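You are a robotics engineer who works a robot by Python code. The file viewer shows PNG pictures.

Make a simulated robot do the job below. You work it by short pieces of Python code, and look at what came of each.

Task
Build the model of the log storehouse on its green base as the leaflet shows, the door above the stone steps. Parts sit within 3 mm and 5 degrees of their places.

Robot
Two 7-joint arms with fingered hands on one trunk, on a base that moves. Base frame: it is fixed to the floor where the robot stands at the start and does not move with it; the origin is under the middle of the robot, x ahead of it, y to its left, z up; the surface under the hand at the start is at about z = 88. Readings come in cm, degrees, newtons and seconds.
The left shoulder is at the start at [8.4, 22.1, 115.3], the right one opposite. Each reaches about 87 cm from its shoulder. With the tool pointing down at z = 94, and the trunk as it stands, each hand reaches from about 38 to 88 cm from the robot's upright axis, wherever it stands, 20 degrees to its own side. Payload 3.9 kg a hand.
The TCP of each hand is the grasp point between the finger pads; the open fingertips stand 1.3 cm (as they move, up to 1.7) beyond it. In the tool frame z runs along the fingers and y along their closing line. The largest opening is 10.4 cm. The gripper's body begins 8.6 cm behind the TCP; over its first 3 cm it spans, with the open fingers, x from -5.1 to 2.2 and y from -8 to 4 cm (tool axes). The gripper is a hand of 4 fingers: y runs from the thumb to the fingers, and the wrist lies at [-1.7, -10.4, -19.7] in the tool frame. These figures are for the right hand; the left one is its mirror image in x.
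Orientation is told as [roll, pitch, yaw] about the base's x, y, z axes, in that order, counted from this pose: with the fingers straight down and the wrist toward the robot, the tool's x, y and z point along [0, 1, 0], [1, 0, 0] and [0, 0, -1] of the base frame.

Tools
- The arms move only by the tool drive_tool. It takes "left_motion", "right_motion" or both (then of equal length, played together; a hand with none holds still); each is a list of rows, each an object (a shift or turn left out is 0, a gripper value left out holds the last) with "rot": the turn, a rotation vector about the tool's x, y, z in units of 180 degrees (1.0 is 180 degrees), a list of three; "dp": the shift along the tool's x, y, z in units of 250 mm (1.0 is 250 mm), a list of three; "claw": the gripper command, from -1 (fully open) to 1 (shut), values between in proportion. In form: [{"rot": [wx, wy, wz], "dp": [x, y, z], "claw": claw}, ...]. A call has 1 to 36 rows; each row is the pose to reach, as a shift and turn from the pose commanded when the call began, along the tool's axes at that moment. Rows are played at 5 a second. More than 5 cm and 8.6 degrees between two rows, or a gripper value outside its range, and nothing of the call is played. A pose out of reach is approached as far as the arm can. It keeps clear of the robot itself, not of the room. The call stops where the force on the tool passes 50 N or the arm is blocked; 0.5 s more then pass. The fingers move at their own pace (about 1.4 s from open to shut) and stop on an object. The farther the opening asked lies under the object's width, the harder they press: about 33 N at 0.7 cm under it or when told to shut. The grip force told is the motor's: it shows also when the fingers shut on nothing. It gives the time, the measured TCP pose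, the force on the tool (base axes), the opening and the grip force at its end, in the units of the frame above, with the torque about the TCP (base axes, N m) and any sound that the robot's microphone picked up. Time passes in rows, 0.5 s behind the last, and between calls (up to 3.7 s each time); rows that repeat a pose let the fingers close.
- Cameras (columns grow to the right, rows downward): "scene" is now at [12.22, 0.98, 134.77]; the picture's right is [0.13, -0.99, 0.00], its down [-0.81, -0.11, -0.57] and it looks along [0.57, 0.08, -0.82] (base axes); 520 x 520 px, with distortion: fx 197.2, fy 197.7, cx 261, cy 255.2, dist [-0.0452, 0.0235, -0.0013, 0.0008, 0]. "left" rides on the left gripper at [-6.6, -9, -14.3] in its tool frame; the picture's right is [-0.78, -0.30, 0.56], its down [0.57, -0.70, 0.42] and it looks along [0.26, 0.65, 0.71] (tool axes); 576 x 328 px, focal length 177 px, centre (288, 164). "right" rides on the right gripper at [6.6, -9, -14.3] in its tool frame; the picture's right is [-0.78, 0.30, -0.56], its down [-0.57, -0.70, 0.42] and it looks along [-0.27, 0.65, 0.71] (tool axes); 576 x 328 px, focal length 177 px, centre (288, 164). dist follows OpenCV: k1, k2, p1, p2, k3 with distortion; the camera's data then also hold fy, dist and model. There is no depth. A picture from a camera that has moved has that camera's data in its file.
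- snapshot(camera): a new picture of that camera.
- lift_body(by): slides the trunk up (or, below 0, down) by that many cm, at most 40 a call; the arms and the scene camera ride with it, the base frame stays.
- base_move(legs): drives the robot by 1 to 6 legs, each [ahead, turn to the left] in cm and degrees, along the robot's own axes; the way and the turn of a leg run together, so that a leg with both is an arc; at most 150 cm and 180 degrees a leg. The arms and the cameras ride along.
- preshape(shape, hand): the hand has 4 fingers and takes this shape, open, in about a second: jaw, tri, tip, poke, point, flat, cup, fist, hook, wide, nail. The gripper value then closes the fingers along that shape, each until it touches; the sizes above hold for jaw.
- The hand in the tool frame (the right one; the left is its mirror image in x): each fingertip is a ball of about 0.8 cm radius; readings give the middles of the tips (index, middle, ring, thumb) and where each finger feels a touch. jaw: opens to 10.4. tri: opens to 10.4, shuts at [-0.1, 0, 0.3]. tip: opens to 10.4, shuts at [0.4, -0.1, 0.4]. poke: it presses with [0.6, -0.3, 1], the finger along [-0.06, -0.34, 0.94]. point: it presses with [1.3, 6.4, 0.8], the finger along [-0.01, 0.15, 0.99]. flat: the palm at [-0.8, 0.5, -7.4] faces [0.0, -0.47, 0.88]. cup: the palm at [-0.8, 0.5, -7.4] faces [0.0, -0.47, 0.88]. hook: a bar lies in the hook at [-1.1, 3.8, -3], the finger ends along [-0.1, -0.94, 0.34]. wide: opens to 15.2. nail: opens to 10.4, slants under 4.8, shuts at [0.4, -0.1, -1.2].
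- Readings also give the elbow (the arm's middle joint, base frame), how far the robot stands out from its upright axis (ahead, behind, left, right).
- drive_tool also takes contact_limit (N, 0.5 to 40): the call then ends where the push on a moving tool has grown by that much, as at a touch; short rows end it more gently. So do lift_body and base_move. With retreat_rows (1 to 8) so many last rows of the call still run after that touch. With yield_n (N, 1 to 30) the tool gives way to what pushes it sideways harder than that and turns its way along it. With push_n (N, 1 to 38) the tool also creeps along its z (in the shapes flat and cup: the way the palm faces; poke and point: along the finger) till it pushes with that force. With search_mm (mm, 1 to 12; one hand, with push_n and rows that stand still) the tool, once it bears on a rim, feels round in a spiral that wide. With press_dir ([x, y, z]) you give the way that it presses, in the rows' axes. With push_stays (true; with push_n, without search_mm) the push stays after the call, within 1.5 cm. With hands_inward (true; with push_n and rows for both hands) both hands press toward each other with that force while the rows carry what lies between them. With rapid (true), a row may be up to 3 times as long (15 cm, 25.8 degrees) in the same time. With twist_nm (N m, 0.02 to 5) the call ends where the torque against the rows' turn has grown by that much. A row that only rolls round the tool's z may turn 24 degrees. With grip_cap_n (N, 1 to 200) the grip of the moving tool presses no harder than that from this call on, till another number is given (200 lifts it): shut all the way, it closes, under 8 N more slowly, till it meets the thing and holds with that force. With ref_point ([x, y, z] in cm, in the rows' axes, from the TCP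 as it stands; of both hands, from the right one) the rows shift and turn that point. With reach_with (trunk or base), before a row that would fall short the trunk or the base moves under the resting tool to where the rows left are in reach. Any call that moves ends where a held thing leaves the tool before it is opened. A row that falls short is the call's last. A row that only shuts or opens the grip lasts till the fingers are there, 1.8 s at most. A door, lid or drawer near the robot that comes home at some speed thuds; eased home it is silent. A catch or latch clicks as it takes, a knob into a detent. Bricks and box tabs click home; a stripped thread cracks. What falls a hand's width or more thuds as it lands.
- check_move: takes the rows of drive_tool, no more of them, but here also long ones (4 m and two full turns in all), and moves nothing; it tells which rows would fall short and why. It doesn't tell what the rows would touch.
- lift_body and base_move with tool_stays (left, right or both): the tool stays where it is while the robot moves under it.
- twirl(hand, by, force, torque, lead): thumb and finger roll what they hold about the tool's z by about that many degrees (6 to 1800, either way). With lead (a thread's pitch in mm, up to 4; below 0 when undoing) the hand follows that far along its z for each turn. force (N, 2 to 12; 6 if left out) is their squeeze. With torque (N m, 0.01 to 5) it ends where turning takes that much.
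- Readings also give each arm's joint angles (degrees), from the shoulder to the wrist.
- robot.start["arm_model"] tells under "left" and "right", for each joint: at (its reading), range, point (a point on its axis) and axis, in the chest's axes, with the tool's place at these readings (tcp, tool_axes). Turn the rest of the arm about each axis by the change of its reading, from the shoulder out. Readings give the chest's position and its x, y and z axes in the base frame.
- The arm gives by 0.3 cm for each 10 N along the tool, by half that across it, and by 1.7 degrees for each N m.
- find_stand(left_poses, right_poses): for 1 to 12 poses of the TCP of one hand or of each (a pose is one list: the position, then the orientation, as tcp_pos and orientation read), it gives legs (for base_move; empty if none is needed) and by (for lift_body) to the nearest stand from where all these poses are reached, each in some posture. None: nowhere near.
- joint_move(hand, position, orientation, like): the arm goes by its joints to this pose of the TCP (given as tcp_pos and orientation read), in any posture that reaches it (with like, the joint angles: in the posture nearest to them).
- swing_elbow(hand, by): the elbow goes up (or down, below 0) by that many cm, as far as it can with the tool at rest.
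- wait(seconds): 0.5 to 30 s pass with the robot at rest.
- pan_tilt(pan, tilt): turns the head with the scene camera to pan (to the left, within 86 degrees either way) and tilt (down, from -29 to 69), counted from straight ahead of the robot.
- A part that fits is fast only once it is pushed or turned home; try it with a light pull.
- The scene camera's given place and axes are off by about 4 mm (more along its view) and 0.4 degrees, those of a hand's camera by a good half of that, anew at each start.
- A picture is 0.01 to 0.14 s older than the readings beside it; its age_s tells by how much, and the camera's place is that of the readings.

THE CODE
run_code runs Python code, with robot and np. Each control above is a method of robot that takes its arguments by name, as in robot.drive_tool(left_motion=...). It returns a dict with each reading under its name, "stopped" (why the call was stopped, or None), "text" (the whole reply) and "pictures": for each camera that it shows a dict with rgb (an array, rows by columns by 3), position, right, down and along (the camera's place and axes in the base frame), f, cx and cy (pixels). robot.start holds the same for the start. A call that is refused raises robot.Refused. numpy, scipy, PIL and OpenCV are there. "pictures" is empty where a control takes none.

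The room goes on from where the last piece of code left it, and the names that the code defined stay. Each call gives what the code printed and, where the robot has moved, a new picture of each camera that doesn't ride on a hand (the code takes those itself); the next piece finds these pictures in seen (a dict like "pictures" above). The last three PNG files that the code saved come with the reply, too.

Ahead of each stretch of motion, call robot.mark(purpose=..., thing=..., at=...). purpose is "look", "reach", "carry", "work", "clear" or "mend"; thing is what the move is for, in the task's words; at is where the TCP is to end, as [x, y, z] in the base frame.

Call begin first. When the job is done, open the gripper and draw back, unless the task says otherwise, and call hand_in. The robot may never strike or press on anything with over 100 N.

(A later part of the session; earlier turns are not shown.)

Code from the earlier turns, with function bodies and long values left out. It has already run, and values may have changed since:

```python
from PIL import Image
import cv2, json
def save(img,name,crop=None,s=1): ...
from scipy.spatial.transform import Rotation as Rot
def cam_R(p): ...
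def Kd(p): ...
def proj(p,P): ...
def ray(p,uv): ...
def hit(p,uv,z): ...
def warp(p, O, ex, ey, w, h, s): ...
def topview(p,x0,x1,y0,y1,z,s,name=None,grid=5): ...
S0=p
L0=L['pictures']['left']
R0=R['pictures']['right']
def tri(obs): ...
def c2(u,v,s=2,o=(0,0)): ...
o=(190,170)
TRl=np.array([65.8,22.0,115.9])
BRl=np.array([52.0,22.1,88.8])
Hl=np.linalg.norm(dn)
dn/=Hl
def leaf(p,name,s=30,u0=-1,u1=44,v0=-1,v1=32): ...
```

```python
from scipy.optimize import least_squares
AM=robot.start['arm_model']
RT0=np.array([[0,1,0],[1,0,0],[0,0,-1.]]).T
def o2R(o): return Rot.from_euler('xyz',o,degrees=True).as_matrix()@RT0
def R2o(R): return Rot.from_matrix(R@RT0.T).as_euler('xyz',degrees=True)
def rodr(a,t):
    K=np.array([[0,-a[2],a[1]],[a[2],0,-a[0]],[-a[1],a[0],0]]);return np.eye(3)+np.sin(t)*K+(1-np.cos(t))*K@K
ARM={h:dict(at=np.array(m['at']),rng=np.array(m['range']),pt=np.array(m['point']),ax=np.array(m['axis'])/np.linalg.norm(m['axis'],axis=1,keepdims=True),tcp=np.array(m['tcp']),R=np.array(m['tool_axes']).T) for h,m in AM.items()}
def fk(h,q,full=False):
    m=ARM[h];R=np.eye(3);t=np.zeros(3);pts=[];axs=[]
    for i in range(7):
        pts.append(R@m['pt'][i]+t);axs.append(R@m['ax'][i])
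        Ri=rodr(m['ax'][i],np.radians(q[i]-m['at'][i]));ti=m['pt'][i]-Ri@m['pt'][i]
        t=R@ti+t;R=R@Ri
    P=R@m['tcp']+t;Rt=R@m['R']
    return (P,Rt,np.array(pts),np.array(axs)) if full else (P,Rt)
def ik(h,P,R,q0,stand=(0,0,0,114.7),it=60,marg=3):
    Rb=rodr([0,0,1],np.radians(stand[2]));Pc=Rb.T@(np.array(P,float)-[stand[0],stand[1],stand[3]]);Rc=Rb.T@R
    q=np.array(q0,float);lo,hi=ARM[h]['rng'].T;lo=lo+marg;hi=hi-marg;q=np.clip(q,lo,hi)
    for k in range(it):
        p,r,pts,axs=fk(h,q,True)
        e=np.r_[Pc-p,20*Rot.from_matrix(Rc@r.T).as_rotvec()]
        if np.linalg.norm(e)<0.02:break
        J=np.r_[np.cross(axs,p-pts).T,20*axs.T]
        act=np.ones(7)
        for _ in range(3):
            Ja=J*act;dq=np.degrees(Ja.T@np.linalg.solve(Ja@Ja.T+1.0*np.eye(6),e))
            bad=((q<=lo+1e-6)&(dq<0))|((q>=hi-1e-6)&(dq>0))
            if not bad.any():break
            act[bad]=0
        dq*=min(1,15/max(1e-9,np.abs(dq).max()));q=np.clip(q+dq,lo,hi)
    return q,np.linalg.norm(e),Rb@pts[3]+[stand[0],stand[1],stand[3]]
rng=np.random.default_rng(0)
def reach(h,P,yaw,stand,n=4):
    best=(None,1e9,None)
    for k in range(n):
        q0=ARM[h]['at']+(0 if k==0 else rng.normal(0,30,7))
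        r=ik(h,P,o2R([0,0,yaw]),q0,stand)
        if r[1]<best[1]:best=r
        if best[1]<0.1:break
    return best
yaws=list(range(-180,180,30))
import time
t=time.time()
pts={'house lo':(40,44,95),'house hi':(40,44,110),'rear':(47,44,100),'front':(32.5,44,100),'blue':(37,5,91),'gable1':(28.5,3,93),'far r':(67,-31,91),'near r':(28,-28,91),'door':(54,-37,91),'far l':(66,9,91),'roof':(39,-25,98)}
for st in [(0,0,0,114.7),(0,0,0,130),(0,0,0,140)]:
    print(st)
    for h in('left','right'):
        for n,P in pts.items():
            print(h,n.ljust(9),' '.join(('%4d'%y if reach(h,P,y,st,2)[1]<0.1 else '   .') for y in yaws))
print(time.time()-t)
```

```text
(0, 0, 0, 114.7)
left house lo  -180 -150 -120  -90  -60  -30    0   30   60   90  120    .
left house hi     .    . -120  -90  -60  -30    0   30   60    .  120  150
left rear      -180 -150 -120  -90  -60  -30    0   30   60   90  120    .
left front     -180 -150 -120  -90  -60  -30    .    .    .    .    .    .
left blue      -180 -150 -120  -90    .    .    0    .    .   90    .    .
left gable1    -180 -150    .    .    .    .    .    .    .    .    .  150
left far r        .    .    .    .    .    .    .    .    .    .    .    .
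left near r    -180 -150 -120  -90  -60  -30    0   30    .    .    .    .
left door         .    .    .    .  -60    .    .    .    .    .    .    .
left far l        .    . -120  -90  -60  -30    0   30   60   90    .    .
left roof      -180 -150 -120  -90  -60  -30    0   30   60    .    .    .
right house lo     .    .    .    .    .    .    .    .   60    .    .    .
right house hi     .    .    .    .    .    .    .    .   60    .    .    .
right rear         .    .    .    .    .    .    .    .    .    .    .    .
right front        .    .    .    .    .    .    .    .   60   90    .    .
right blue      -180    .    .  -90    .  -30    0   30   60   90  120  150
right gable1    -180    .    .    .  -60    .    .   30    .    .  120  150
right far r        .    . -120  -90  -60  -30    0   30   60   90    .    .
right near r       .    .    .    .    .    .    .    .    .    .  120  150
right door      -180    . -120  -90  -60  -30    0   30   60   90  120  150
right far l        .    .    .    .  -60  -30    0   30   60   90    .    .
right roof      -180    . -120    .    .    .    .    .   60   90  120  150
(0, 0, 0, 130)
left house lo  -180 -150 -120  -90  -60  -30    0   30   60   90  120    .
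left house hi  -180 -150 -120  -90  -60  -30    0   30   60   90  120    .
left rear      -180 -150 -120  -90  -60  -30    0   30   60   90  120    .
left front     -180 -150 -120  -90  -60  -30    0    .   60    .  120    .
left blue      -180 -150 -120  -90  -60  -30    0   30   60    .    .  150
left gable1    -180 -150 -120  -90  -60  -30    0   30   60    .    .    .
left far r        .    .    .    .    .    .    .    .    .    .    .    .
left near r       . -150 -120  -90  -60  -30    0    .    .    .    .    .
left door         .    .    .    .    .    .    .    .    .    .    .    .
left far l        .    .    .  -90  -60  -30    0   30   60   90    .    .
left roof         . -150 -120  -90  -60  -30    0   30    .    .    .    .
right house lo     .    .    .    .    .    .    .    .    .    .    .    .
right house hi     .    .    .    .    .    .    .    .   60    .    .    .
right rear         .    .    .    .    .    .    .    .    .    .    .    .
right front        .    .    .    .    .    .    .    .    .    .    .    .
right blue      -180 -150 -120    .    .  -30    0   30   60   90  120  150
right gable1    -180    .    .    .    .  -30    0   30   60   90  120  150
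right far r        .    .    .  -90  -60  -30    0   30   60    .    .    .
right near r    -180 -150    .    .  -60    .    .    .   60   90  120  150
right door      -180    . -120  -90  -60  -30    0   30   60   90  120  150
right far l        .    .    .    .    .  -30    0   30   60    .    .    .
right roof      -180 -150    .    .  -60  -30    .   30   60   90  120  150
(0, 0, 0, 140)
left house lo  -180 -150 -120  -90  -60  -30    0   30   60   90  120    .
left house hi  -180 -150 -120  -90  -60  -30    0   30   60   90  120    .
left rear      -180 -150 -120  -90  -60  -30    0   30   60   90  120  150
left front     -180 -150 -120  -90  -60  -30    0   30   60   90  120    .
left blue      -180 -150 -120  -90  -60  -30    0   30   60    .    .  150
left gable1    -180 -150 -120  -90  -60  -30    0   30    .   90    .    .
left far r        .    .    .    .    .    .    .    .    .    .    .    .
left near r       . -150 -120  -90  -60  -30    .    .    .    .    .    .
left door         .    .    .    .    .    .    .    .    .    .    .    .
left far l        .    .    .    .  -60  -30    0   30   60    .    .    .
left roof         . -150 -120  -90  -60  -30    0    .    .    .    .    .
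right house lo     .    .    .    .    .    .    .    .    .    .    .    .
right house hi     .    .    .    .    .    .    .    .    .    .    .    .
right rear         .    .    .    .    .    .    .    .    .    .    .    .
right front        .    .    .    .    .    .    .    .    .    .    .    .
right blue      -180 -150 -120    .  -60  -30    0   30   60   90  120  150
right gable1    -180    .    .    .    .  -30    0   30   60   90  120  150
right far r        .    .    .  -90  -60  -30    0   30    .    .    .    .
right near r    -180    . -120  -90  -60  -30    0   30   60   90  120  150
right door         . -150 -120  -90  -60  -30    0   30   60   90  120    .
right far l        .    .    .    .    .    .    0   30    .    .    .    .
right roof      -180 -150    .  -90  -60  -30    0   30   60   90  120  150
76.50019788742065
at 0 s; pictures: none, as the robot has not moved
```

```python
im=(255*(S0['rgb']/255.)**0.7).astype(np.uint8)
save(im,'a.png',(130,290,400,420),5)
for z in (0,10,20,30,40):
    print(z,hit(S0,[(262,364),(228,368),(300,378),(223,374),(305,388)],z)[:,:2].round(1).tolist())
print(hit(S0,[(262,334),(150,318),(400,352)],88))
t=time.time()
need={'house lo':((40,44,95),[-90,0]),'house hi':((40,44,114),[-90,0,90]),'rear':((47,44,100),[0,-180]),'front':((32.5,44,100),[0,-180,-90]),'blue':((37,5,91),[0,-180]),'gable1':((28.5,3,93),[0,-180]),'far r':((67,-31,91),[0,-180]),'near r':((28,-28,91),[0,-180]),'door':((54,-37,91),[-90]),'far l':((66,9,91),[0]),'roof':((39,-25,98),[0,-180]),'post':((62,-31,92),[0,-45])}
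for st in [(-3,0,-25,128),(-3,0,-35,128),(-5,0,-45,128),(-5,0,-35,135)]:
    print(st,' | '.join(n+':'+','.join(('%d'%y if reach('left',P,y,st,4)[1]<0.1 else '.') for y in ys) for n,(P,ys) in need.items()))
print(time.time()-t)
```

```text
0 [[25.4, 2.2], [20.5, 22.2], [21.0, -20.9], [17.0, 24.4], [16.4, -23.9]]
10 [[24.4, 2.1], [19.9, 20.6], [20.4, -19.3], [16.6, 22.7], [16.1, -22.1]]
20 [[23.4, 2.0], [19.2, 19.0], [19.7, -17.7], [16.3, 20.9], [15.8, -20.2]]
30 [[22.5, 1.9], [18.6, 17.5], [19.1, -16.1], [15.9, 19.2], [15.5, -18.4]]
40 [[21.5, 1.8], [18.0, 15.9], [18.4, -14.4], [15.6, 17.5], [15.2, -16.5]]
[[ 22.84   2.18  88.  ]
 [ 22.71  29.26  88.  ]
 [ 22.89 -28.25  88.  ]]
(-3, 0, -25, 128) house lo:-90,0 | house hi:-90,0,. | rear:0,-180 | front:0,.,-90 | blue:0,-180 | gable1:.,-180 | far r:.,. | near r:0,-180 | door:-90 | far l:0 | roof:0,-180 | post:0,-45
(-3, 0, -35, 128) house lo:-90,0 | house hi:-90,0,90 | rear:0,-180 | front:0,-180,-90 | blue:.,-180 | gable1:.,-180 | far r:0,. | near r:0,-180 | door:-90 | far l:0 | roof:0,-180 | post:0,-45
(-5, 0, -45, 128) house lo:-90,0 | house hi:.,0,. | rear:0,. | front:0,.,-90 | blue:.,-180 | gable1:.,-180 | far r:0,. | near r:0,-180 | door:-90 | far l:0 | roof:0,-180 | post:0,-45
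(-5, 0, -35, 135) house lo:-90,0 | house hi:-90,0,90 | rear:0,-180 | front:0,-180,-90 | blue:0,-180 | gable1:0,-180 | far r:.,. | near r:0,-180 | door:-90 | far l:0 | roof:0,-180 | post:0,-45
6.0523905754089355
at 0 s; pictures: a.png
```

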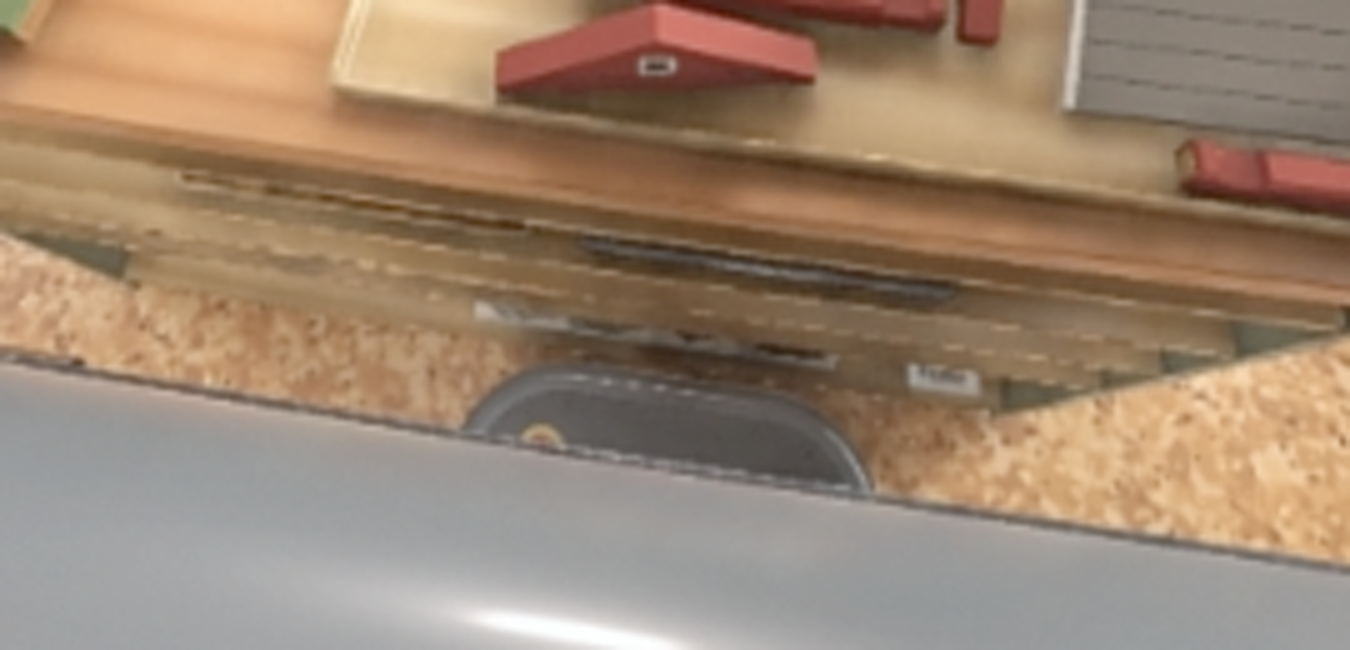

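```python
from matplotlib.path import Path as MP
```

```text
Traceback (most recent call last):
  File "code8", line 2, in <module>
    from matplotlib.path import Path as MP
ModuleNotFoundError: No module named 'matplotlib'
at 0 s; pictures: none, as the robot has not moved
```

```python
Rl=o2R([0,0,0]);Pl=np.array([50.72,32.08,119.14])
CR_nom=(cam_R(L0)@Rl)  # rows: right,down,along in tool
u_,_,v_=np.linalg.svd(CR_nom);CR_nom=u_@v_
CP_nom=np.array([-6.65,-9.03,-14.28]);print(CR_nom,Rl.T@(L0['position']-Pl))
def vcam(P,R,CP=None,CR=None,rgb=None):
    CP=CP_nom if CP is None else CP;CR=CR_nom if CR is None else CR
    A=CR@R.T
    return dict(position=np.array(P)+R@CP,right=A[0],down=A[1],along=A[2],f=176.6,cx=287.5,cy=163.5,rgb=rgb)
hm=np.zeros((328,576),np.uint8)
cv2.fillPoly(hm,[(np.array([(0,278),(200,342),(400,240),(470,232),(585,285),(548,335),(545,380),(585,440),(650,505),(648,555),(600,545),(500,490),(420,420),(290,570),(260,656),(0,656)])/2).astype(np.int32)],1)
free=np.pad(1-hm,1);fd=cv2.distanceTransform(free,cv2.DIST_L2,5)[1:-1,1:-1]
hand_pts=np.array([[x,y,z] for x in(-2.5,5.1) for y in(-6.9,7.5) for z in(-9,1.2)]+[[x,y,-12] for x in(-3,5.1) for y in(-9,4.5)]+[list(CP_nom+np.array(d)*3) for d in [(1,0,0),(-1,0,0),(0,1,0),(0,-1,0),(0,0,1),(0,0,-1)]]+[[1.7+a,-10.4+b,-19.7+c] for a in(-4.5,4.5) for b in(-4.5,4.5) for c in(-4.5,4.5)])
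nl=np.array([dn[2],0,-dn[0]]);print(nl)
def cell(y,v,hw=3,hh=3): return np.array([TRl+dn*(v+b)+[0,y+a-22,0] for a in(-hw,0,hw) for b in(-hh,0,hh)])
def score(P,R,T):
    W=P+hand_pts@R.T;cl=min(((W-TRl)@nl).min(),W[:,2].min()-95)
    c=vcam(P,R);d=(T-c['position'])@c['along']
    if d.min()<3:return -50,cl,0
    uv=proj(c,T);ins=[]
    for u,v in uv:
        out=max(0,-u,u-575,-v,v-327)
        ins.append(-out if out>0 else fd[int(v),int(u)]-(20 if hm[int(v),int(u)] else 0))
    J=np.stack([proj(c,T+[0,.1,0])-uv,proj(c,T+dn*.1)-uv],2)*10
    res=np.linalg.svd(J,compute_uv=False)[:,1].min()
    return res-5*max(0,3-cl)-0.3*np.maximum(0,3-np.array(ins)).sum(),cl,res
from scipy.optimize import differential_evolution as de
T1=np.r_[cell(35.5,7.5,2.5,2),cell(43.5,15.5,2.5,2),cell(47,24.5,2,2)];T2=np.r_[cell(59.5,15.5,2.5,2),cell(47,24.5,2,2)]
for T in (T1,T2,np.r_[T1,T2]):
    f=lambda x:-score(x[:3],o2R(x[3:]),T)[0]+0.02*np.degrees(Rot.from_euler('xyz',x[3:],degrees=True).magnitude())
    r=de(f,[(25,60),(15,75),(97,130),(-60,60),(-70,40),(-100,100)],maxiter=60,popsize=12,seed=1,polish=False)
    x=r.x;print(x.round(1),score(x[:3],o2R(x[3:]),T),ik('left',x[:3],o2R(x[3:]),ARM['left']['at']))
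```

```text
[[-0.78 -0.3   0.56]
 [ 0.57 -0.7   0.42]
 [ 0.26  0.65  0.71]] [ -6.74  -9.07 -14.27]
[-0.89  0.    0.45]
[ 55.   56.4 112.4   8.9 -39.4   6.4] (np.float64(9.84736912980045), np.float64(3.367101238019322), np.float64(9.84736912980045)) (array([  4.79,  45.55,  34.64, 117.23,  38.94, -61.74,   2.75]), np.float64(0.00011393399285961864), array([11.66, 44.04, 95.96]))
[ 58.   54.4 112.   54.1 -30.1 -63.8] (np.float64(9.986230263509638), np.float64(3.124547399366528), np.float64(9.986230263509638)) (array([ 12.11,  47.14,  42.98,  99.78,  89.3 , -68.84, -77.64]), np.float64(0.005136814085559074), array([14.59, 44.57, 97.53]))
[ 57.6  62.8 118.6  -1.2 -33.   -8.7] (np.float64(7.4491837824195315), np.float64(3.0501945338359633), np.float64(7.4491837824195315)) (array([ 32.15,  62.56,  37.19,  76.69,  72.05, -80.89, -25.86]), np.float64(0.0037789964431802973), array([ 20.21,  47.46, 107.29]))
at 0 s; pictures: none, as the robot has not moved
```

```python
Ts={'4':cell(35,7.3,2.5,2.2),'8':cell(43.3,15.5,2.5,2.2),'6':cell(59.3,15.5,2.5,2.2),'F':cell(47,25,2,2)}
for o in ([0,-35,0],[0,-40,30],[-10,-45,50],[0,-55,45],[0,-30,60]):
    R_=o2R(o);print(o)
    for k,T in Ts.items():
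        r=de(lambda x:-score(x,R_,T)[0],[(30,68),(20,85),(97,130)],maxiter=30,popsize=12,seed=1,polish=False)
        q=ik('left',r.x,R_,ARM['left']['at'])
        print('  ',k,r.x.round(1),np.round(score(r.x,R_,T),1),q[0].round(0),round(q[1],2),q[2].round(0))
```

```text
[0, -35, 0]
   4 [ 61.   53.4 123.1] [9.6 3.  9.6] [ 31.  59.  27.  97.  57. -75.   0.] 0.01 [ 21.  47. 106.]
   8 [ 58.7  59.3 118.7] [9.6 3.  9.6] [ 25.  57.  35.  93.  61. -73. -10.] 0.0 [ 19.  47. 104.]
   6 [ 58.3  76.  117.9] [9.6 3.  9.6] [ 65.  76.  17.  25.  72. -70. -52.] 0.02 [ 23.  47. 120.]
   F [ 55.1  62.6 111.5] [9.8 3.  9.8] [ 15.  51.  44.  96.  64. -72. -19.] 0.0 [15. 46. 99.]
[0, -40, 30]
   4 [ 56.3  49.4 113.6] [12.  3. 12.] [  6.  53.  16. 125.  10. -72.  44.] 0.01 [12. 46. 98.]
   8 [ 52.2  58.1 105.4] [12.  3. 12.] [ -5.  38.  28. 121.  12. -56.  27.] 0.01 [ 7. 41. 93.]
   6 [ 52.6  73.7 106.2] [12.  3. 12.] [  6.  46.  40.  94.  34. -49.   2.] 0.0 [12. 44. 96.]
   F [ 51.1  59.7 103.5] [11.8  3.1 11.8] [ -7.  35.  31. 120.  14. -53.  23.] 0.0 [ 6. 40. 92.]
[-10, -45, 50]
   4 [ 57.3  47.3 112.4] [13.7  3.  13.7] [  8.  56.   2. 123. -10. -79.  69.] 0.0 [13. 46. 99.]
   8 [ 53.6  55.6 105.2] [13.7  3.  13.7] [ -5.  38.  16. 120. -16. -59.  57.] 0.01 [ 7. 41. 92.]
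   6 [ 53.6  71.6 105.2] [13.7  3.  13.7] [  6.  38.  34.  97.   4. -43.  32.] 0.02 [12. 41. 93.]
   F [ 48.1  58.4 104.5] [11.1  3.2 11.1] [-11.  29.  26. 126. -10. -54.  46.] 0.02 [ 4. 37. 90.]
[0, -55, 45]
   4 [ 58.3  46.5 113.5] [14.2  3.  14.2] [ 11.  59.  -6. 120. -23. -79.  71.] 0.0 [ 14.  47. 101.]
   8 [ 54.5  54.7 106.3] [14.2  3.2 14.2] [ -5.  38.  11. 117. -33. -55.  63.] 0.01 [ 8. 41. 92.]
   6 [ 54.5  70.7 106.3] [14.2  3.2 14.2] [  7.  33.  32.  96. -15. -33.  36.] 0.01 [13. 39. 92.]
   F [ 49.4  56.2 104.4] [11.7  3.1 11.7] [-12.  27.  18. 123. -34. -47.  56.] 0.0 [ 3. 36. 90.]
[0, -30, 60]
   4 [ 53.7  46.6 107.4] [15.3  3.  15.3] [  18.   68.  -12.  123.    6. -107.   80.] 0.0 [ 16.  48. 105.]
   8 [ 49.2  54.6 102.5] [13.3  3.  13.3] [ -5.  58.   7. 123.  -3. -92.  71.] 0.0 [ 8. 47. 99.]
   6 [ 49.   70.6 102.5] [13.3  3.  13.3] [ -1.  51.  24. 101.   0. -70.  51.] 0.0 [ 9. 46. 97.]
   F [ 42.2  57.7 102.5] [9.8 3.  9.8] [-17.  47.  22. 131.  -5. -87.  60.] 0.0 [ 2. 44. 96.]
at 0 s; pictures: none, as the robot has not moved
```

```python
CMD={'left':dict(P=Pl.copy(),o=np.array([0,0,0.]),c=-1.0),'right':dict(P=np.array([53.15,-11.28,115.06]),o=np.array([0,0,0.]),c=-1.0)}
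LOG=[];PICS={'S0':S0,'L0':L0,'R0':R0}
def plan(h,wps,v=3.6,w=7.5,smooth=2.0):
    c=CMD[h];X=[np.r_[c['P'],c['o'],c['c']]];T=[0]
    for wp in wps:
        x=X[-1].copy()
        if wp.get('P') is not None:x[:3]=wp['P']
        if wp.get('o') is not None:x[3:6]=wp['o']
        if wp.get('c') is not None:x[6]=wp['c']
        d=x-X[-1]
        dt=max(np.linalg.norm(d[:3])/wp.get('v',v),np.linalg.norm(d[3:6])/wp.get('w',w),wp.get('n',0),1e-3)
        X.append(x);T.append(T[-1]+dt)
    X=np.array(X);T=np.array(T);n=max(1,int(np.ceil(T[-1]+smooth-1e-6)));sc=(n-smooth)/T[-1]
    T=T*sc;out=[]
    for k in range(1,n+1):
        ts=k-np.linspace(0,smooth,21)
        out.append([np.interp(ts,T,X[:,j]).mean() for j in range(7)])
    out=np.array(out);out[-1]=X[-1]
    return out
def torows(h,path):
    c=CMD[h];R0_=o2R(c['o']);rows=[];prev=np.zeros(3)
    for x in path:
        rv=Rot.from_matrix(R0_.T@o2R(x[3:6])).as_rotvec();a=np.linalg.norm(rv)
        if a>1:
            alt=rv*(a-2*np.pi)/a
            if np.linalg.norm(alt-prev)<np.linalg.norm(rv-prev):rv=alt
        prev=rv
        rows.append(dict(dp=(R0_.T@(x[:3]-c['P'])/25).tolist(),rot=(rv/np.pi).tolist(),claw=float(np.clip(x[6],-1,1))))
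    return rows
def unw(o,ref): return np.array(o,float)+360*np.round((np.array(ref)-np.array(o))/360)
LAST={}
def rep(r,h='left'):
    LAST['r']=r
    print('t',r['time'],'stop:',r['stopped'],'| P',r[h+'_tcp_pos'],'o',r[h+'_orientation'],'| cmd',CMD[h]['P'].round(2),CMD[h]['o'].round(1),'| F',r[h+'_wrist_force'],'w',r[h+'_grip_width'],'gf',r[h+'_finger_force'],'q',np.round(r[h+'_joint angles']).astype(int).tolist(),'chest z',r['chest position'][2])
    ex=[k for k in r if k not in robot.start and k not in ('taken',)]
    for k in ex: print('   ',k,r[k])
def sync(h,r):
    CMD[h]['P']=np.array(r[h+'_tcp_pos'],float);CMD[h]['o']=unw(r[h+'_orientation'],CMD[h]['o'])
def check(h,wps,**k):
    path=plan(h,wps,**k)
    if len(path)>36:path=path[np.linspace(0,len(path)-1,36).round().astype(int)]
    r=robot.check_move(**{h+'_motion':torows(h,path)});print(len(path),'rows:',r['text']);return r
def go(wps,h='left',v=3.6,w=7.5,smooth=2.0,hold=0,**kw):
    path=plan(h,wps,v,w,smooth)
    if hold:path=np.r_[path,np.repeat(path[-1:],hold,0)]
    parts=np.array_split(path,int(np.ceil(len(path)/36)))
    for pa in parts:
        r=robot.drive_tool(**{h+'_motion':torows(h,pa)},**kw)
        CMD[h].update(P=pa[-1,:3].copy(),o=pa[-1,3:6].copy(),c=float(pa[-1,6]))
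        off=np.array(r[h+'_tcp_pos'])-CMD[h]['P']
        LOG.append((h,CMD[h]['P'].copy(),CMD[h]['o'].copy(),{k:v for k,v in r.items() if k!='pictures'}))
        if r['stopped'] or np.linalg.norm(off)>0.7:
            rep(r,h);print('  !! off',off,r['text'][:400].split('time:')[0]);sync(h,r);return r
    rep(r,h);return r
def snap(name,cam='left'):
    p=robot.snapshot(camera=cam)['pictures'][cam]
    if cam in CMD:
        p['cmdP']=CMD[cam]['P'].copy();p['cmdo']=CMD[cam]['o'].copy()
        if 'r' in LAST: p['read']={k:v for k,v in LAST['r'].items() if k.startswith(cam)}
    PICS[name]=p;return p
ol=[0,-38,48];R_=o2R(ol);LK={}
for k,T in Ts.items():
    r=de(lambda x:-score(x,R_,T)[0],[(30,68),(20,85),(97,130)],maxiter=40,popsize=12,seed=1,polish=False);LK[k]=r.x+nl*0.5
    print(k,LK[k].round(1),np.round(score(LK[k],R_,T),1))
wps=[dict(P=LK['4'],o=ol)]
pa=plan('left',wps);print([round(score(x[:3],o2R(x[3:6]),Ts['4'])[1],1) for x in pa])
check('left',wps+[dict(P=LK['8']),dict(P=LK['6'])]);
```

```text
4 [ 54.8  47.6 110.6] [12.8  3.5 13.7]
8 [ 51.   55.9 103.4] [13.4  3.3 13.7]
6 [ 51.1  71.9 103.5] [13.4  3.3 13.7]
F [ 49.1  58.5 103.4] [10.2  3.2 10.5]
[np.float64(7.5), np.float64(6.9), np.float64(6.1), np.float64(5.5), np.float64(5.0), np.float64(4.6), np.float64(4.2), np.float64(3.9), np.float64(3.7), np.float64(3.5), np.float64(3.5)]
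18 rows: every row is in reach
left fingertips at the last pose, as now bent (base frame): [[55.3, 74.7, 106.9], [53.7, 76.3, 106.9], [51.7, 77.8, 107.2], [48.0, 68.4, 99.7]]
at 0 s; pictures: scene
```

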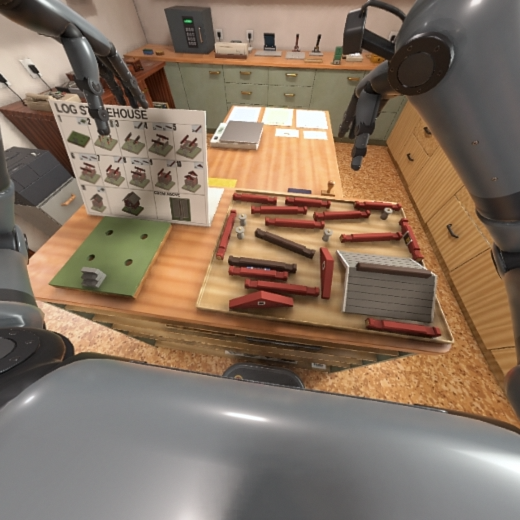

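```python
robot.mark(purpose='look',thing='leaflet',at=LK['4'].tolist())
r=go(wps)
p=snap('K4');save(p['rgb'],'a.png',None,2);leaf(p,'b.png',s=50,u0=17,u1=44,v0=2,v1=31);print(p['position'],vcam(CMD['left']['P'],o2R(CMD['left']['o']))['position'])
```

```text
t 2.7 stop: None | P [54.66, 47.7, 110.48] o [-0.2, -38.0, 47.9] | cmd [ 54.75  47.59 110.62] [  0. -38.  48.] | F [-0.6, 0.2, -0.9] w 10.35 gf 0.1 q [6, 71, -1, 126, 3, -90, 74] chest z 114.63
    left joints allow a turn about the tool's z of [260.0, -170.0]
[ 48.88  31.32 116.01] [ 49.05  31.32 116.31]
at 3 s; pictures: scene, a.png, b.png
```

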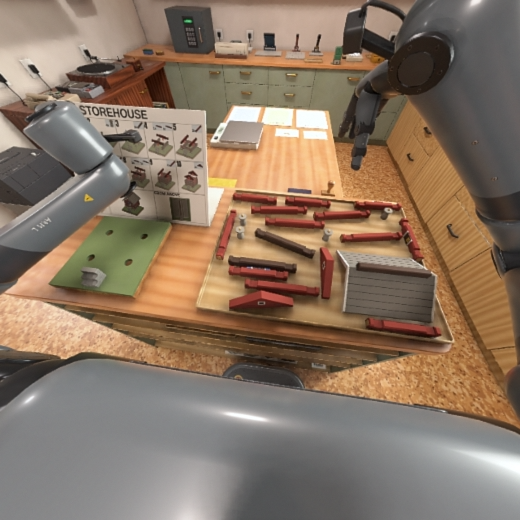

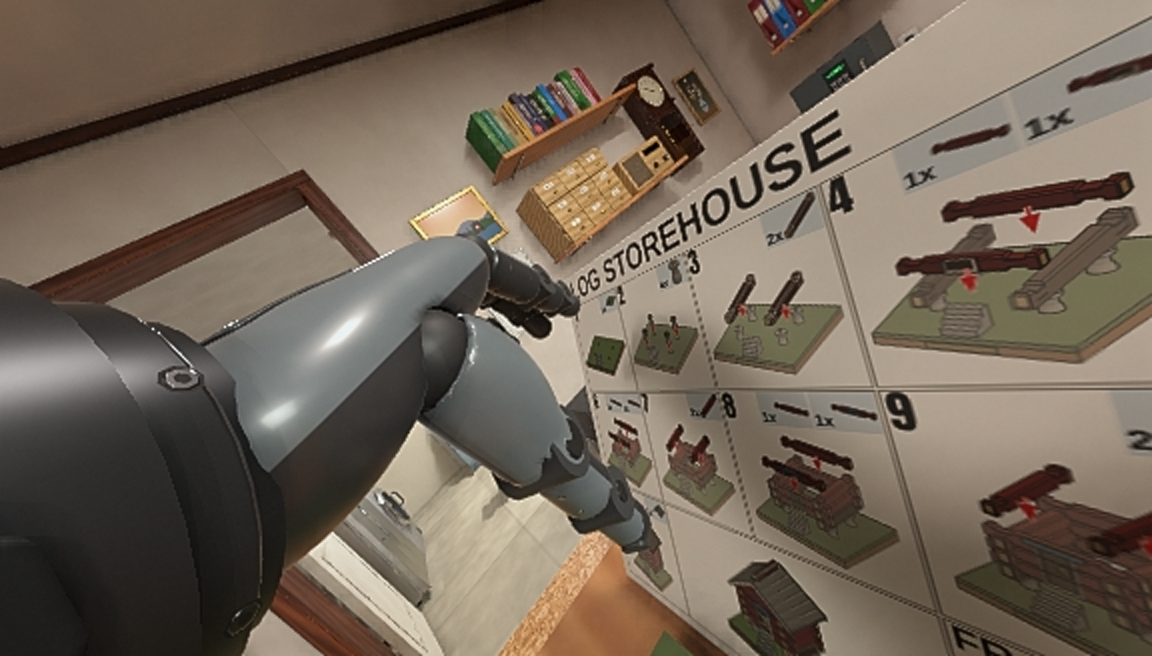

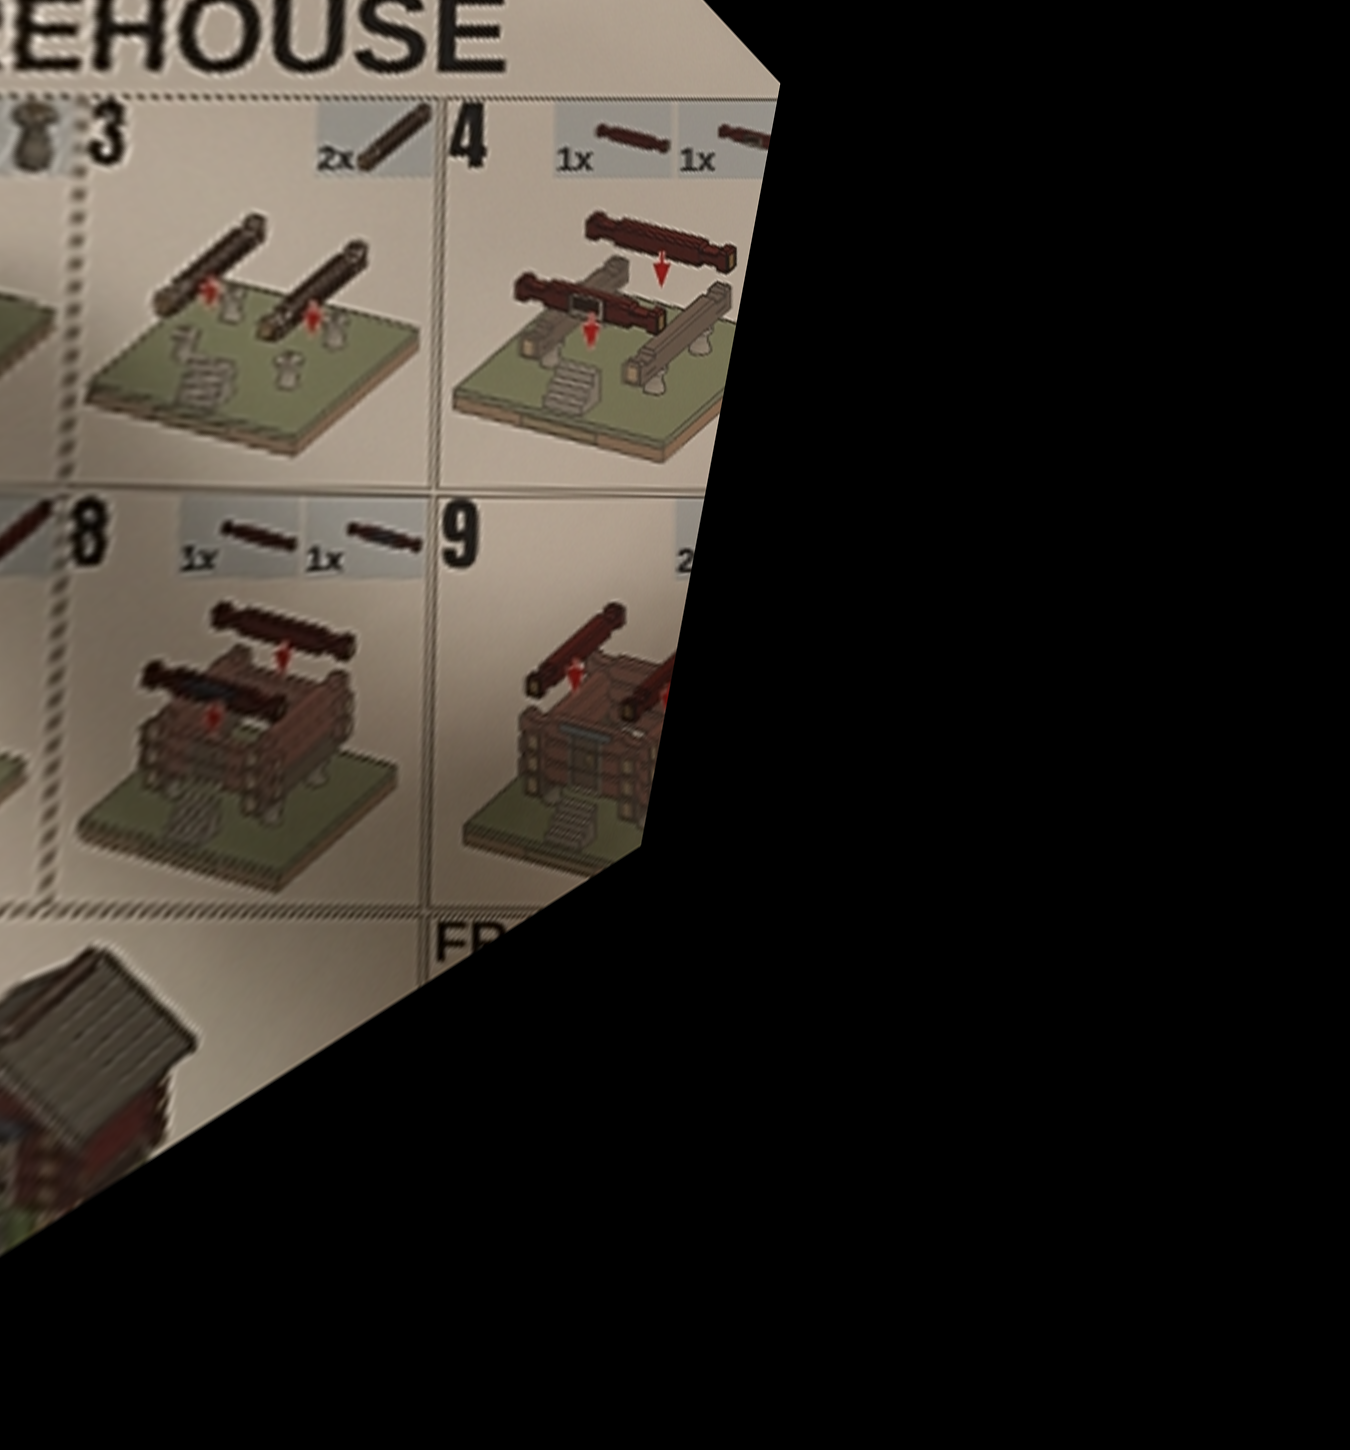

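```python
def gam(a,g=0.6,k=1.0): return (255*np.clip(k*(a/255.)**g,0,1)).astype(np.uint8)
im=gam(p['rgb'],0.6,1.15)
save(im,'a.png',(435,20,576,190),8);save(im,'b.png',(470,225,576,328),11);save(im,'c.png',(355,195,465,328),9)
```

```text
at 3 s; pictures: a.png, b.png, c.png
```

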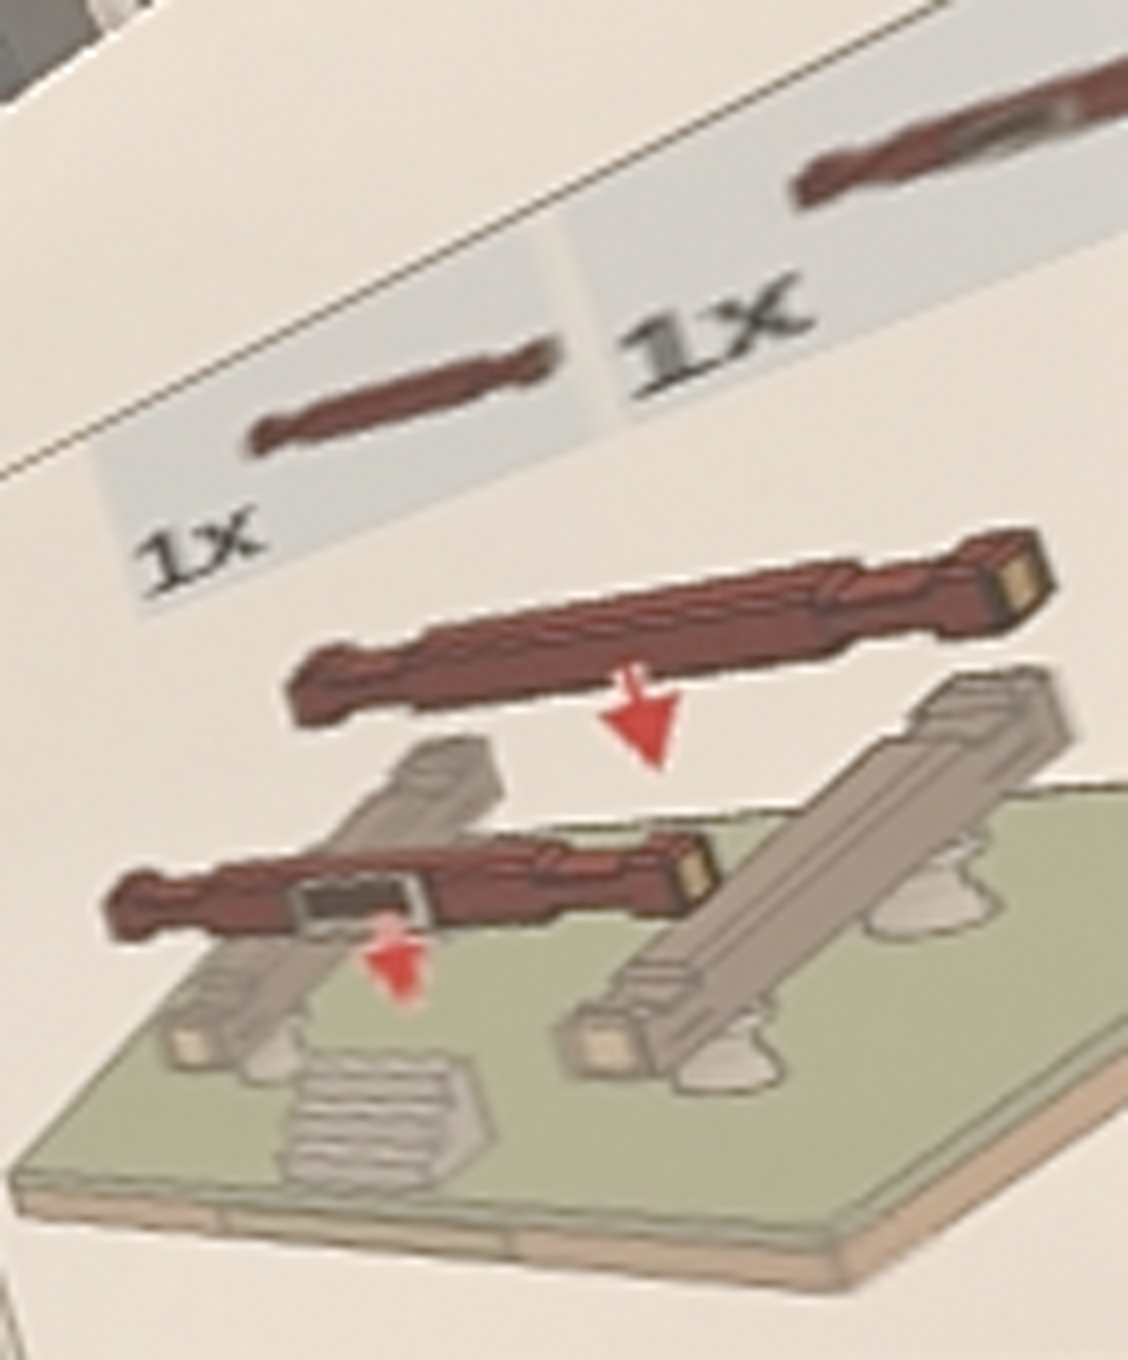

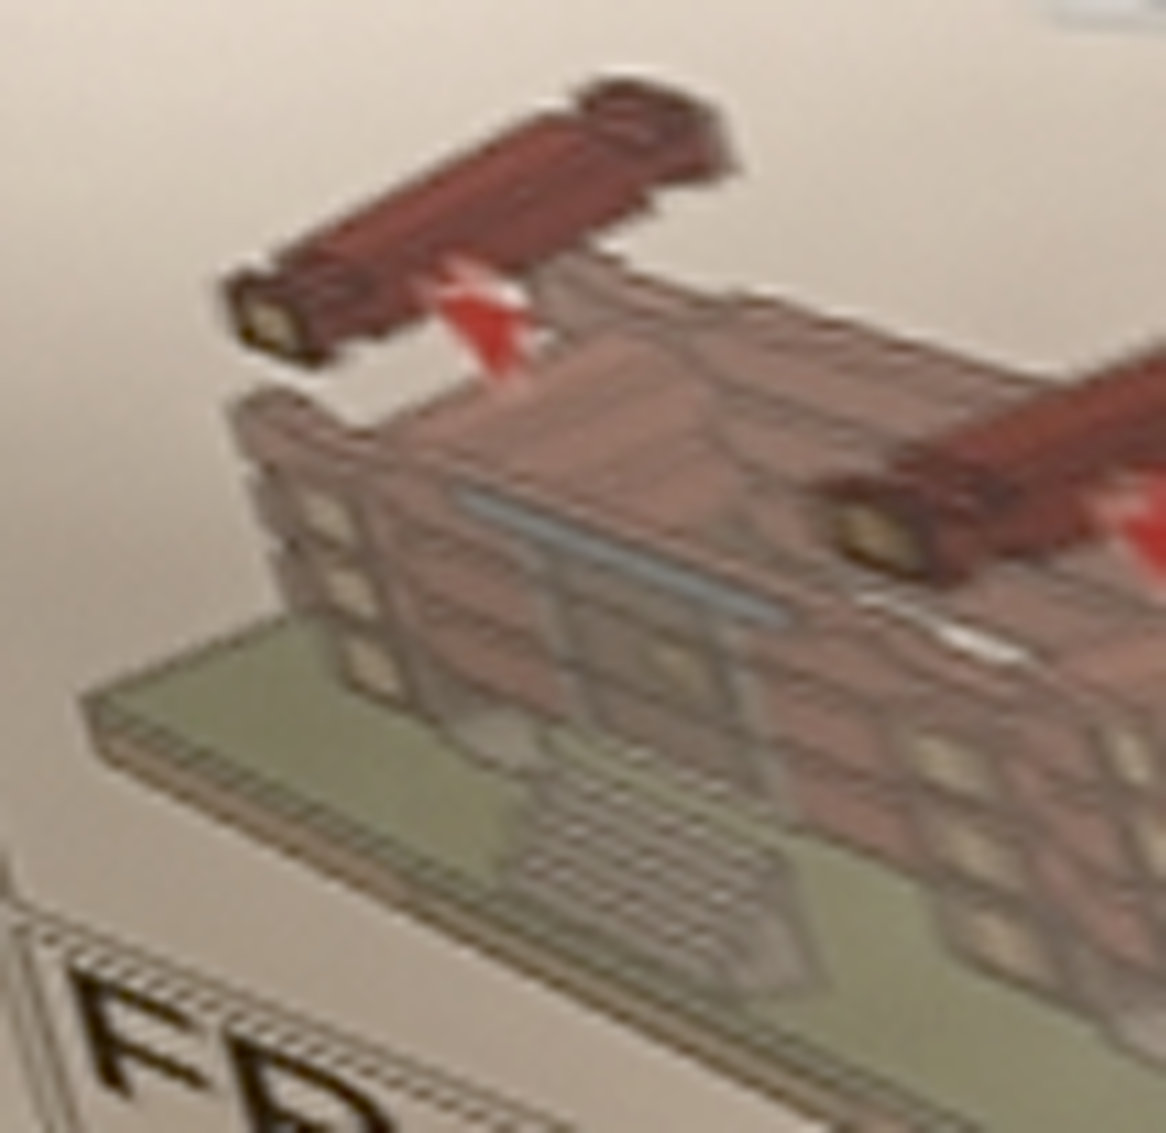

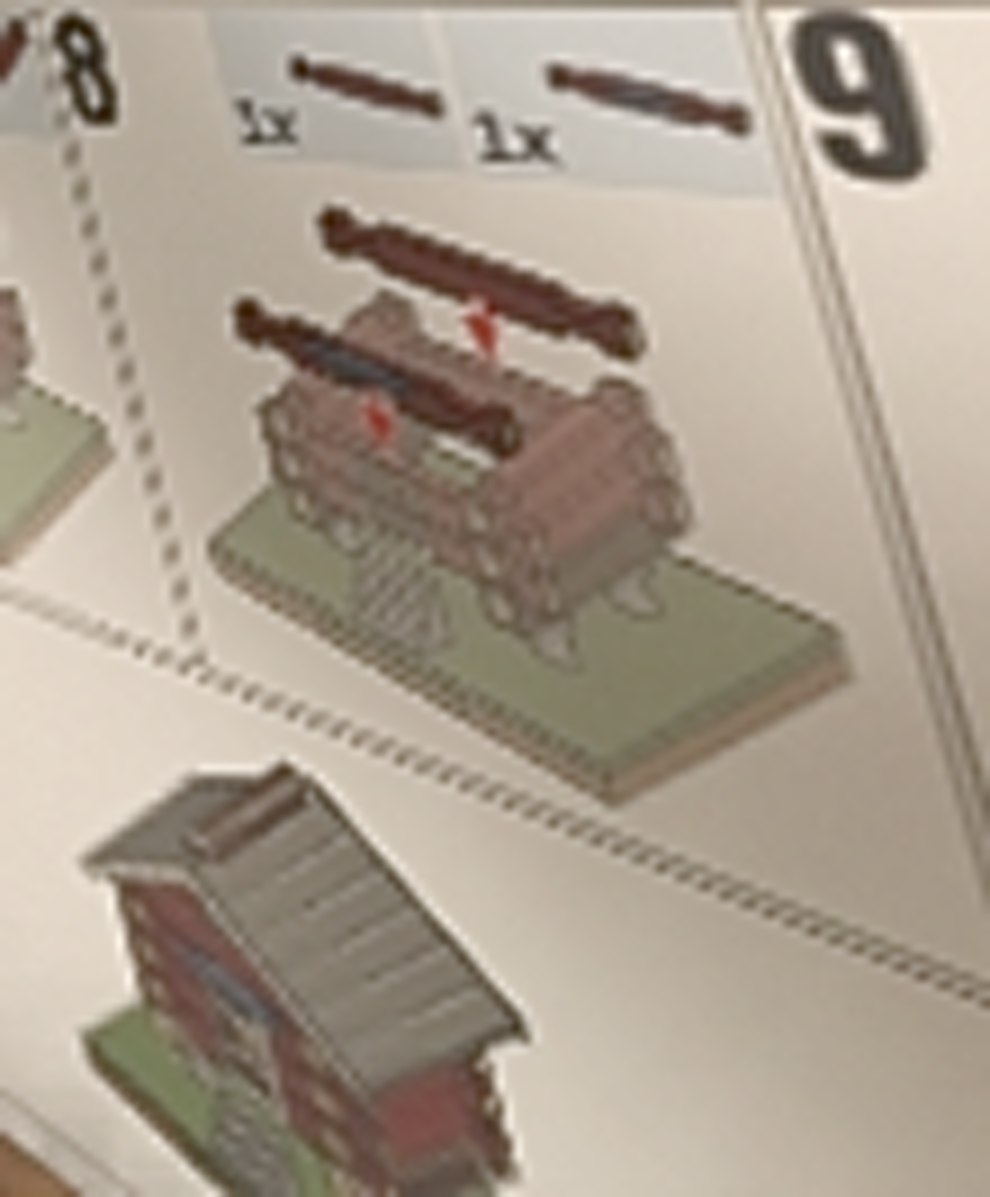

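```python
poses=[[67,-31,91,0,0,0],[54,-36.5,91,0,0,-90],[28,-27.5,91,0,0,180],[28.5,3,93,0,0,180],[37,5,91,0,0,180],[32.5,44,97,0,0,0],[32.5,44,97,0,0,180],[47,44,105,0,0,0],[40,44,115,0,0,-90],[40,50,97,0,0,-90],[66,9,91,0,0,0],[39,-25,99,0,0,180]]
r=robot.find_stand(left_poses=poses);print(r['text'])
def margin(h,P,yaw,st,n=5):
    best=-20
    for k in range(n):
        q0=np.array([40,60,0,110,40,-90,0])+(0 if k==0 else rng.normal(0,30,7))
        for m in (25,15,8,3):
            if m<=best:break
            q,e,el=ik(h,P,o2R([0,0,yaw]),q0,st,marg=m,it=40)
            if e<0.1 and el[2]>100:best=m;break
    return best
t=time.time()
for st in [(-5,0,-35,120),(-5,0,-35,128),(-5,0,-28,122),(-5,0,-42,124),(-5,-8,-25,126),(-8,-8,-30,124)]:
    print(st,[margin('left',p_[:3],p_[5],st,3) for p_ in poses])
print(time.time()-t)
```

```text
legs: [[0.0, -45.0], [-10.61, 0.0], [0.0, -15.0]]
by: 0.0
(-5, 0, -35, 120) [25, 25, 25, 3, 8, 25, -20, 15, 8, 15, 25, 25]
(-5, 0, -35, 128) [25, 25, 25, 3, 15, 8, -20, 15, 3, 8, 25, 25]
(-5, 0, -28, 122) [25, 25, 25, 3, 15, -20, -20, 15, 3, 8, -20, 25]
(-5, 0, -42, 124) [25, 25, 25, 3, 8, 8, -20, 15, -20, 3, 25, 25]
(-5, -8, -25, 126) [25, 25, 25, 3, 15, 15, 15, 25, 3, 15, 25, 25]
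(-8, -8, -30, 124) [25, 25, 25, 3, 15, 25, -20, 25, -20, 15, 25, 25]
8.45198917388916
at 3 s; pictures: scene
```

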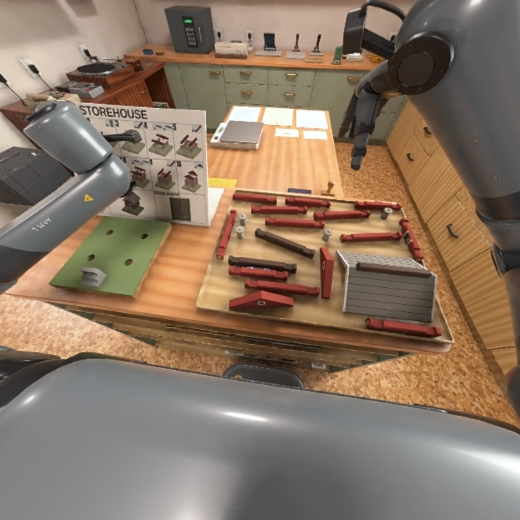

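```python
def brodr(a,t):
    K=np.array([[0,-a[2],a[1]],[a[2],0,-a[0]],[-a[1],a[0],0]]);return np.eye(3)+np.sin(t)[:,None,None]*K+(1-np.cos(t))[:,None,None]*(K@K)
def bfk(h,q):
    m=ARM[h];N=len(q);R=np.tile(np.eye(3),(N,1,1));t=np.zeros((N,3));pts=[];axs=[]
    for i in range(7):
        pts.append(R@m['pt'][i]+t);axs.append(R@m['ax'][i])
        Ri=brodr(m['ax'][i],np.radians(q[:,i]-m['at'][i]));ti=m['pt'][i]-Ri@m['pt'][i]
        t=np.einsum('nij,nj->ni',R,ti)+t;R=R@Ri
    return R@m['tcp']+t,R@m['R'],np.stack(pts,1),np.stack(axs,1)
def bik(h,Pc,Rc,q,it=50):
    lo,hi=ARM[h]['rng'].T;mid=(lo+hi)/2
    for k in range(it):
        p,r,pts,axs=bfk(h,q)
        e=np.c_[Pc-p,20*Rot.from_matrix(Rc@r.transpose(0,2,1)).as_rotvec()]
        J=np.concatenate([np.cross(axs,p[:,None]-pts),20*axs],2).transpose(0,2,1)
        mg=np.minimum(q-lo,hi-q);W=np.clip(mg/15,0.03,1)
        JW=J*W[:,None,:];A=np.linalg.inv(JW@J.transpose(0,2,1)+0.5*np.eye(6));Jp=JW.transpose(0,2,1)@A
        g=np.sign(mid-q)*np.clip(30-mg,0,30)*(0.25 if k<it-8 else 0);g=np.radians(g)
        dq=np.degrees(np.einsum('nij,nj->ni',Jp,e-np.einsum('nij,nj->ni',J,g))+g)
        dq*=np.minimum(1,15/np.maximum(1e-9,np.abs(dq).max(1)))[:,None];q=np.clip(q+dq,lo,hi)
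    p,r,pts,axs=bfk(h,q);e=np.c_[Pc-p,20*Rot.from_matrix(Rc@r.transpose(0,2,1)).as_rotvec()]
    return q,np.linalg.norm(e,axis=1),pts
def margins(h,poses,st,ns=10,ret=False):
    Rb=rodr([0,0,1],np.radians(st[2]));poses=np.array(poses,float)
    Pc=np.repeat((poses[:,:3]-[st[0],st[1],st[3]])@Rb,ns,0);Rc=np.repeat(np.array([Rb.T@o2R(x[3:]) for x in poses]),ns,0)
    lo,hi=ARM[h]['rng'].T
    q0=np.clip(np.array([45,60,0,100,30,-85,0])+rng.normal(0,1,(len(Pc),7))*[30,25,30,20,50,15,100],lo+5,hi-5)
    q,e,pts=bik(h,Pc,Rc,q0);mg=np.minimum(q-lo,hi-q).min(1)
    sg=1 if h=='left' else -1
    def out(p_,r): return (p_[:,0]>13+r)|(np.abs(p_[:,1])>16+r)
    ok=(e<0.15)&(pts[:,3,2]+st[3]>98)&out(pts[:,3],6)&out(pts[:,5],6)&out((pts[:,3]+pts[:,5])/2,5)&(q[:,5]<0)
    mg=np.where(ok,mg,-1).reshape(-1,ns);b=mg.argmax(1)
    return (mg.max(1),q.reshape(-1,ns,7)[np.arange(len(b)),b]) if ret else mg.max(1)
names=['farR0','door-90','nearR0','nearR180','gab0','gab180','gab2-90','gab2+90','blue0','blue180','fr0','fr180','re0','re180','roof-90','roof+90','Lw-90','Lw+90','Rw-90','Rw+90','farL','rf0','rf180']
poses=[[67,-31,91,0,0,0],[54,-36.5,91,0,0,-90],[28,-27.5,91,0,0,0],[28,-27.5,91,0,0,180],[28.5,3,93,0,0,0],[28.5,3,93,0,0,180],[40,-12,93,0,0,-90],[40,-12,93,0,0,90],[37,5,91,0,0,0],[37,5,91,0,0,180],[32.5,44,100,0,0,0],[32.5,44,100,0,0,180],[47,44,105,0,0,0],[47,44,105,0,0,180],[40,44,117,0,0,-90],[40,44,117,0,0,90],[40,50,103,0,0,-90],[40,50,103,0,0,90],[40,39,103,0,0,-90],[40,39,103,0,0,90],[66,9,91,0,0,0],[39,-25,99,0,0,0],[39,-25,99,0,0,180]]
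t=time.time();print(' '*22+' '.join(n[:7].rjust(7) for n in names))
for st in [(0,0,0,128),(-5,0,0,128),(-5,0,-15,128),(-5,0,-25,128),(-5,0,-32,128),(-5,0,-32,135),(-5,0,-40,130),(-5,-8,-10,128),(-5,-8,-20,128),(-5,-8,-25,134),(-3,-14,0,128),(-3,-14,-10,130),(-5,-20,0,130)]:
    print(str(st).ljust(22)+' '.join(('%7d'%m if m>=0 else '      .') for m in margins('left',poses,st)))
print(time.time()-t)
```

```text
farR0 door-90  nearR0 nearR18    gab0  gab180 gab2-90 gab2+90   blue0 blue180     fr0   fr180     re0   re180 roof-90 roof+90   Lw-90   Lw+90   Rw-90   Rw+90    farL     rf0   rf180
(0, 0, 0, 128)              .       .       6       2       .      19      31       2      11      28      15      13      17      15      21       7      29      14      31       6      54      22       0
(-5, 0, 0, 128)             .       .       9       .       .      28      39       .      21      26      18      13      26      10      20      18      23      21      28      11      58      22       .
(-5, 0, -15, 128)           .       .      24      24       .      16      28       .      11      26      20      26      20      15      12      16      22      20      27       7      51      27      23
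(-5, 0, -25, 128)           .      32      23      29       .       8      21       9       6      24      24      26      21      19       6      23      13      24      18      11      46      29      24
(-5, 0, -32, 128)          32      47      20      34       .       4      16      13       .      19      27      26      19      19      16      23      10      24      14      13      41      23      27
(-5, 0, -32, 135)           .      38       .      40       .      12      25      12      14      28      25      24      23       6       7      20      15      17      18       8      52      24      27
(-5, 0, -40, 130)          50      64      17      35       .       2      13      17       2      18      26      23      21      20      12      23       7      29      11      16      42      19      34
(-5, -8, -10, 128)          .      19      16      29       .      13      25       5       8      27      24      24      34      12      12      24      18      25      27      16      55      27      24
(-5, -8, -20, 128)         32      43      16      31       .       6      18       9       3      23      24      25      32      15       4      29      16      29      18      18      49      19      25
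(-5, -8, -25, 134)         35      49      20      30       .      10      21      11      10      26      23      25      29      16      17      33      18      34      19      19      54      19      27
(-3, -14, 0, 128)           .      20      23      29       .      14      23       1       8      24      27      23      45       6       8      24       7      35      22      22      55      20      24
(-3, -14, -10, 130)        28      33       .      45       .       9      20       7       6      24      28      24      40      12       8      27       9      29      27      20      54      17      26
(-5, -20, 0, 130)           .      28      19      29       0      19      27       .      12      29      41      19      49       .       .      32       .      44      15      33      64      19      25
2.4786384105682373
at 3 s; pictures: none, as the robot has not moved
```

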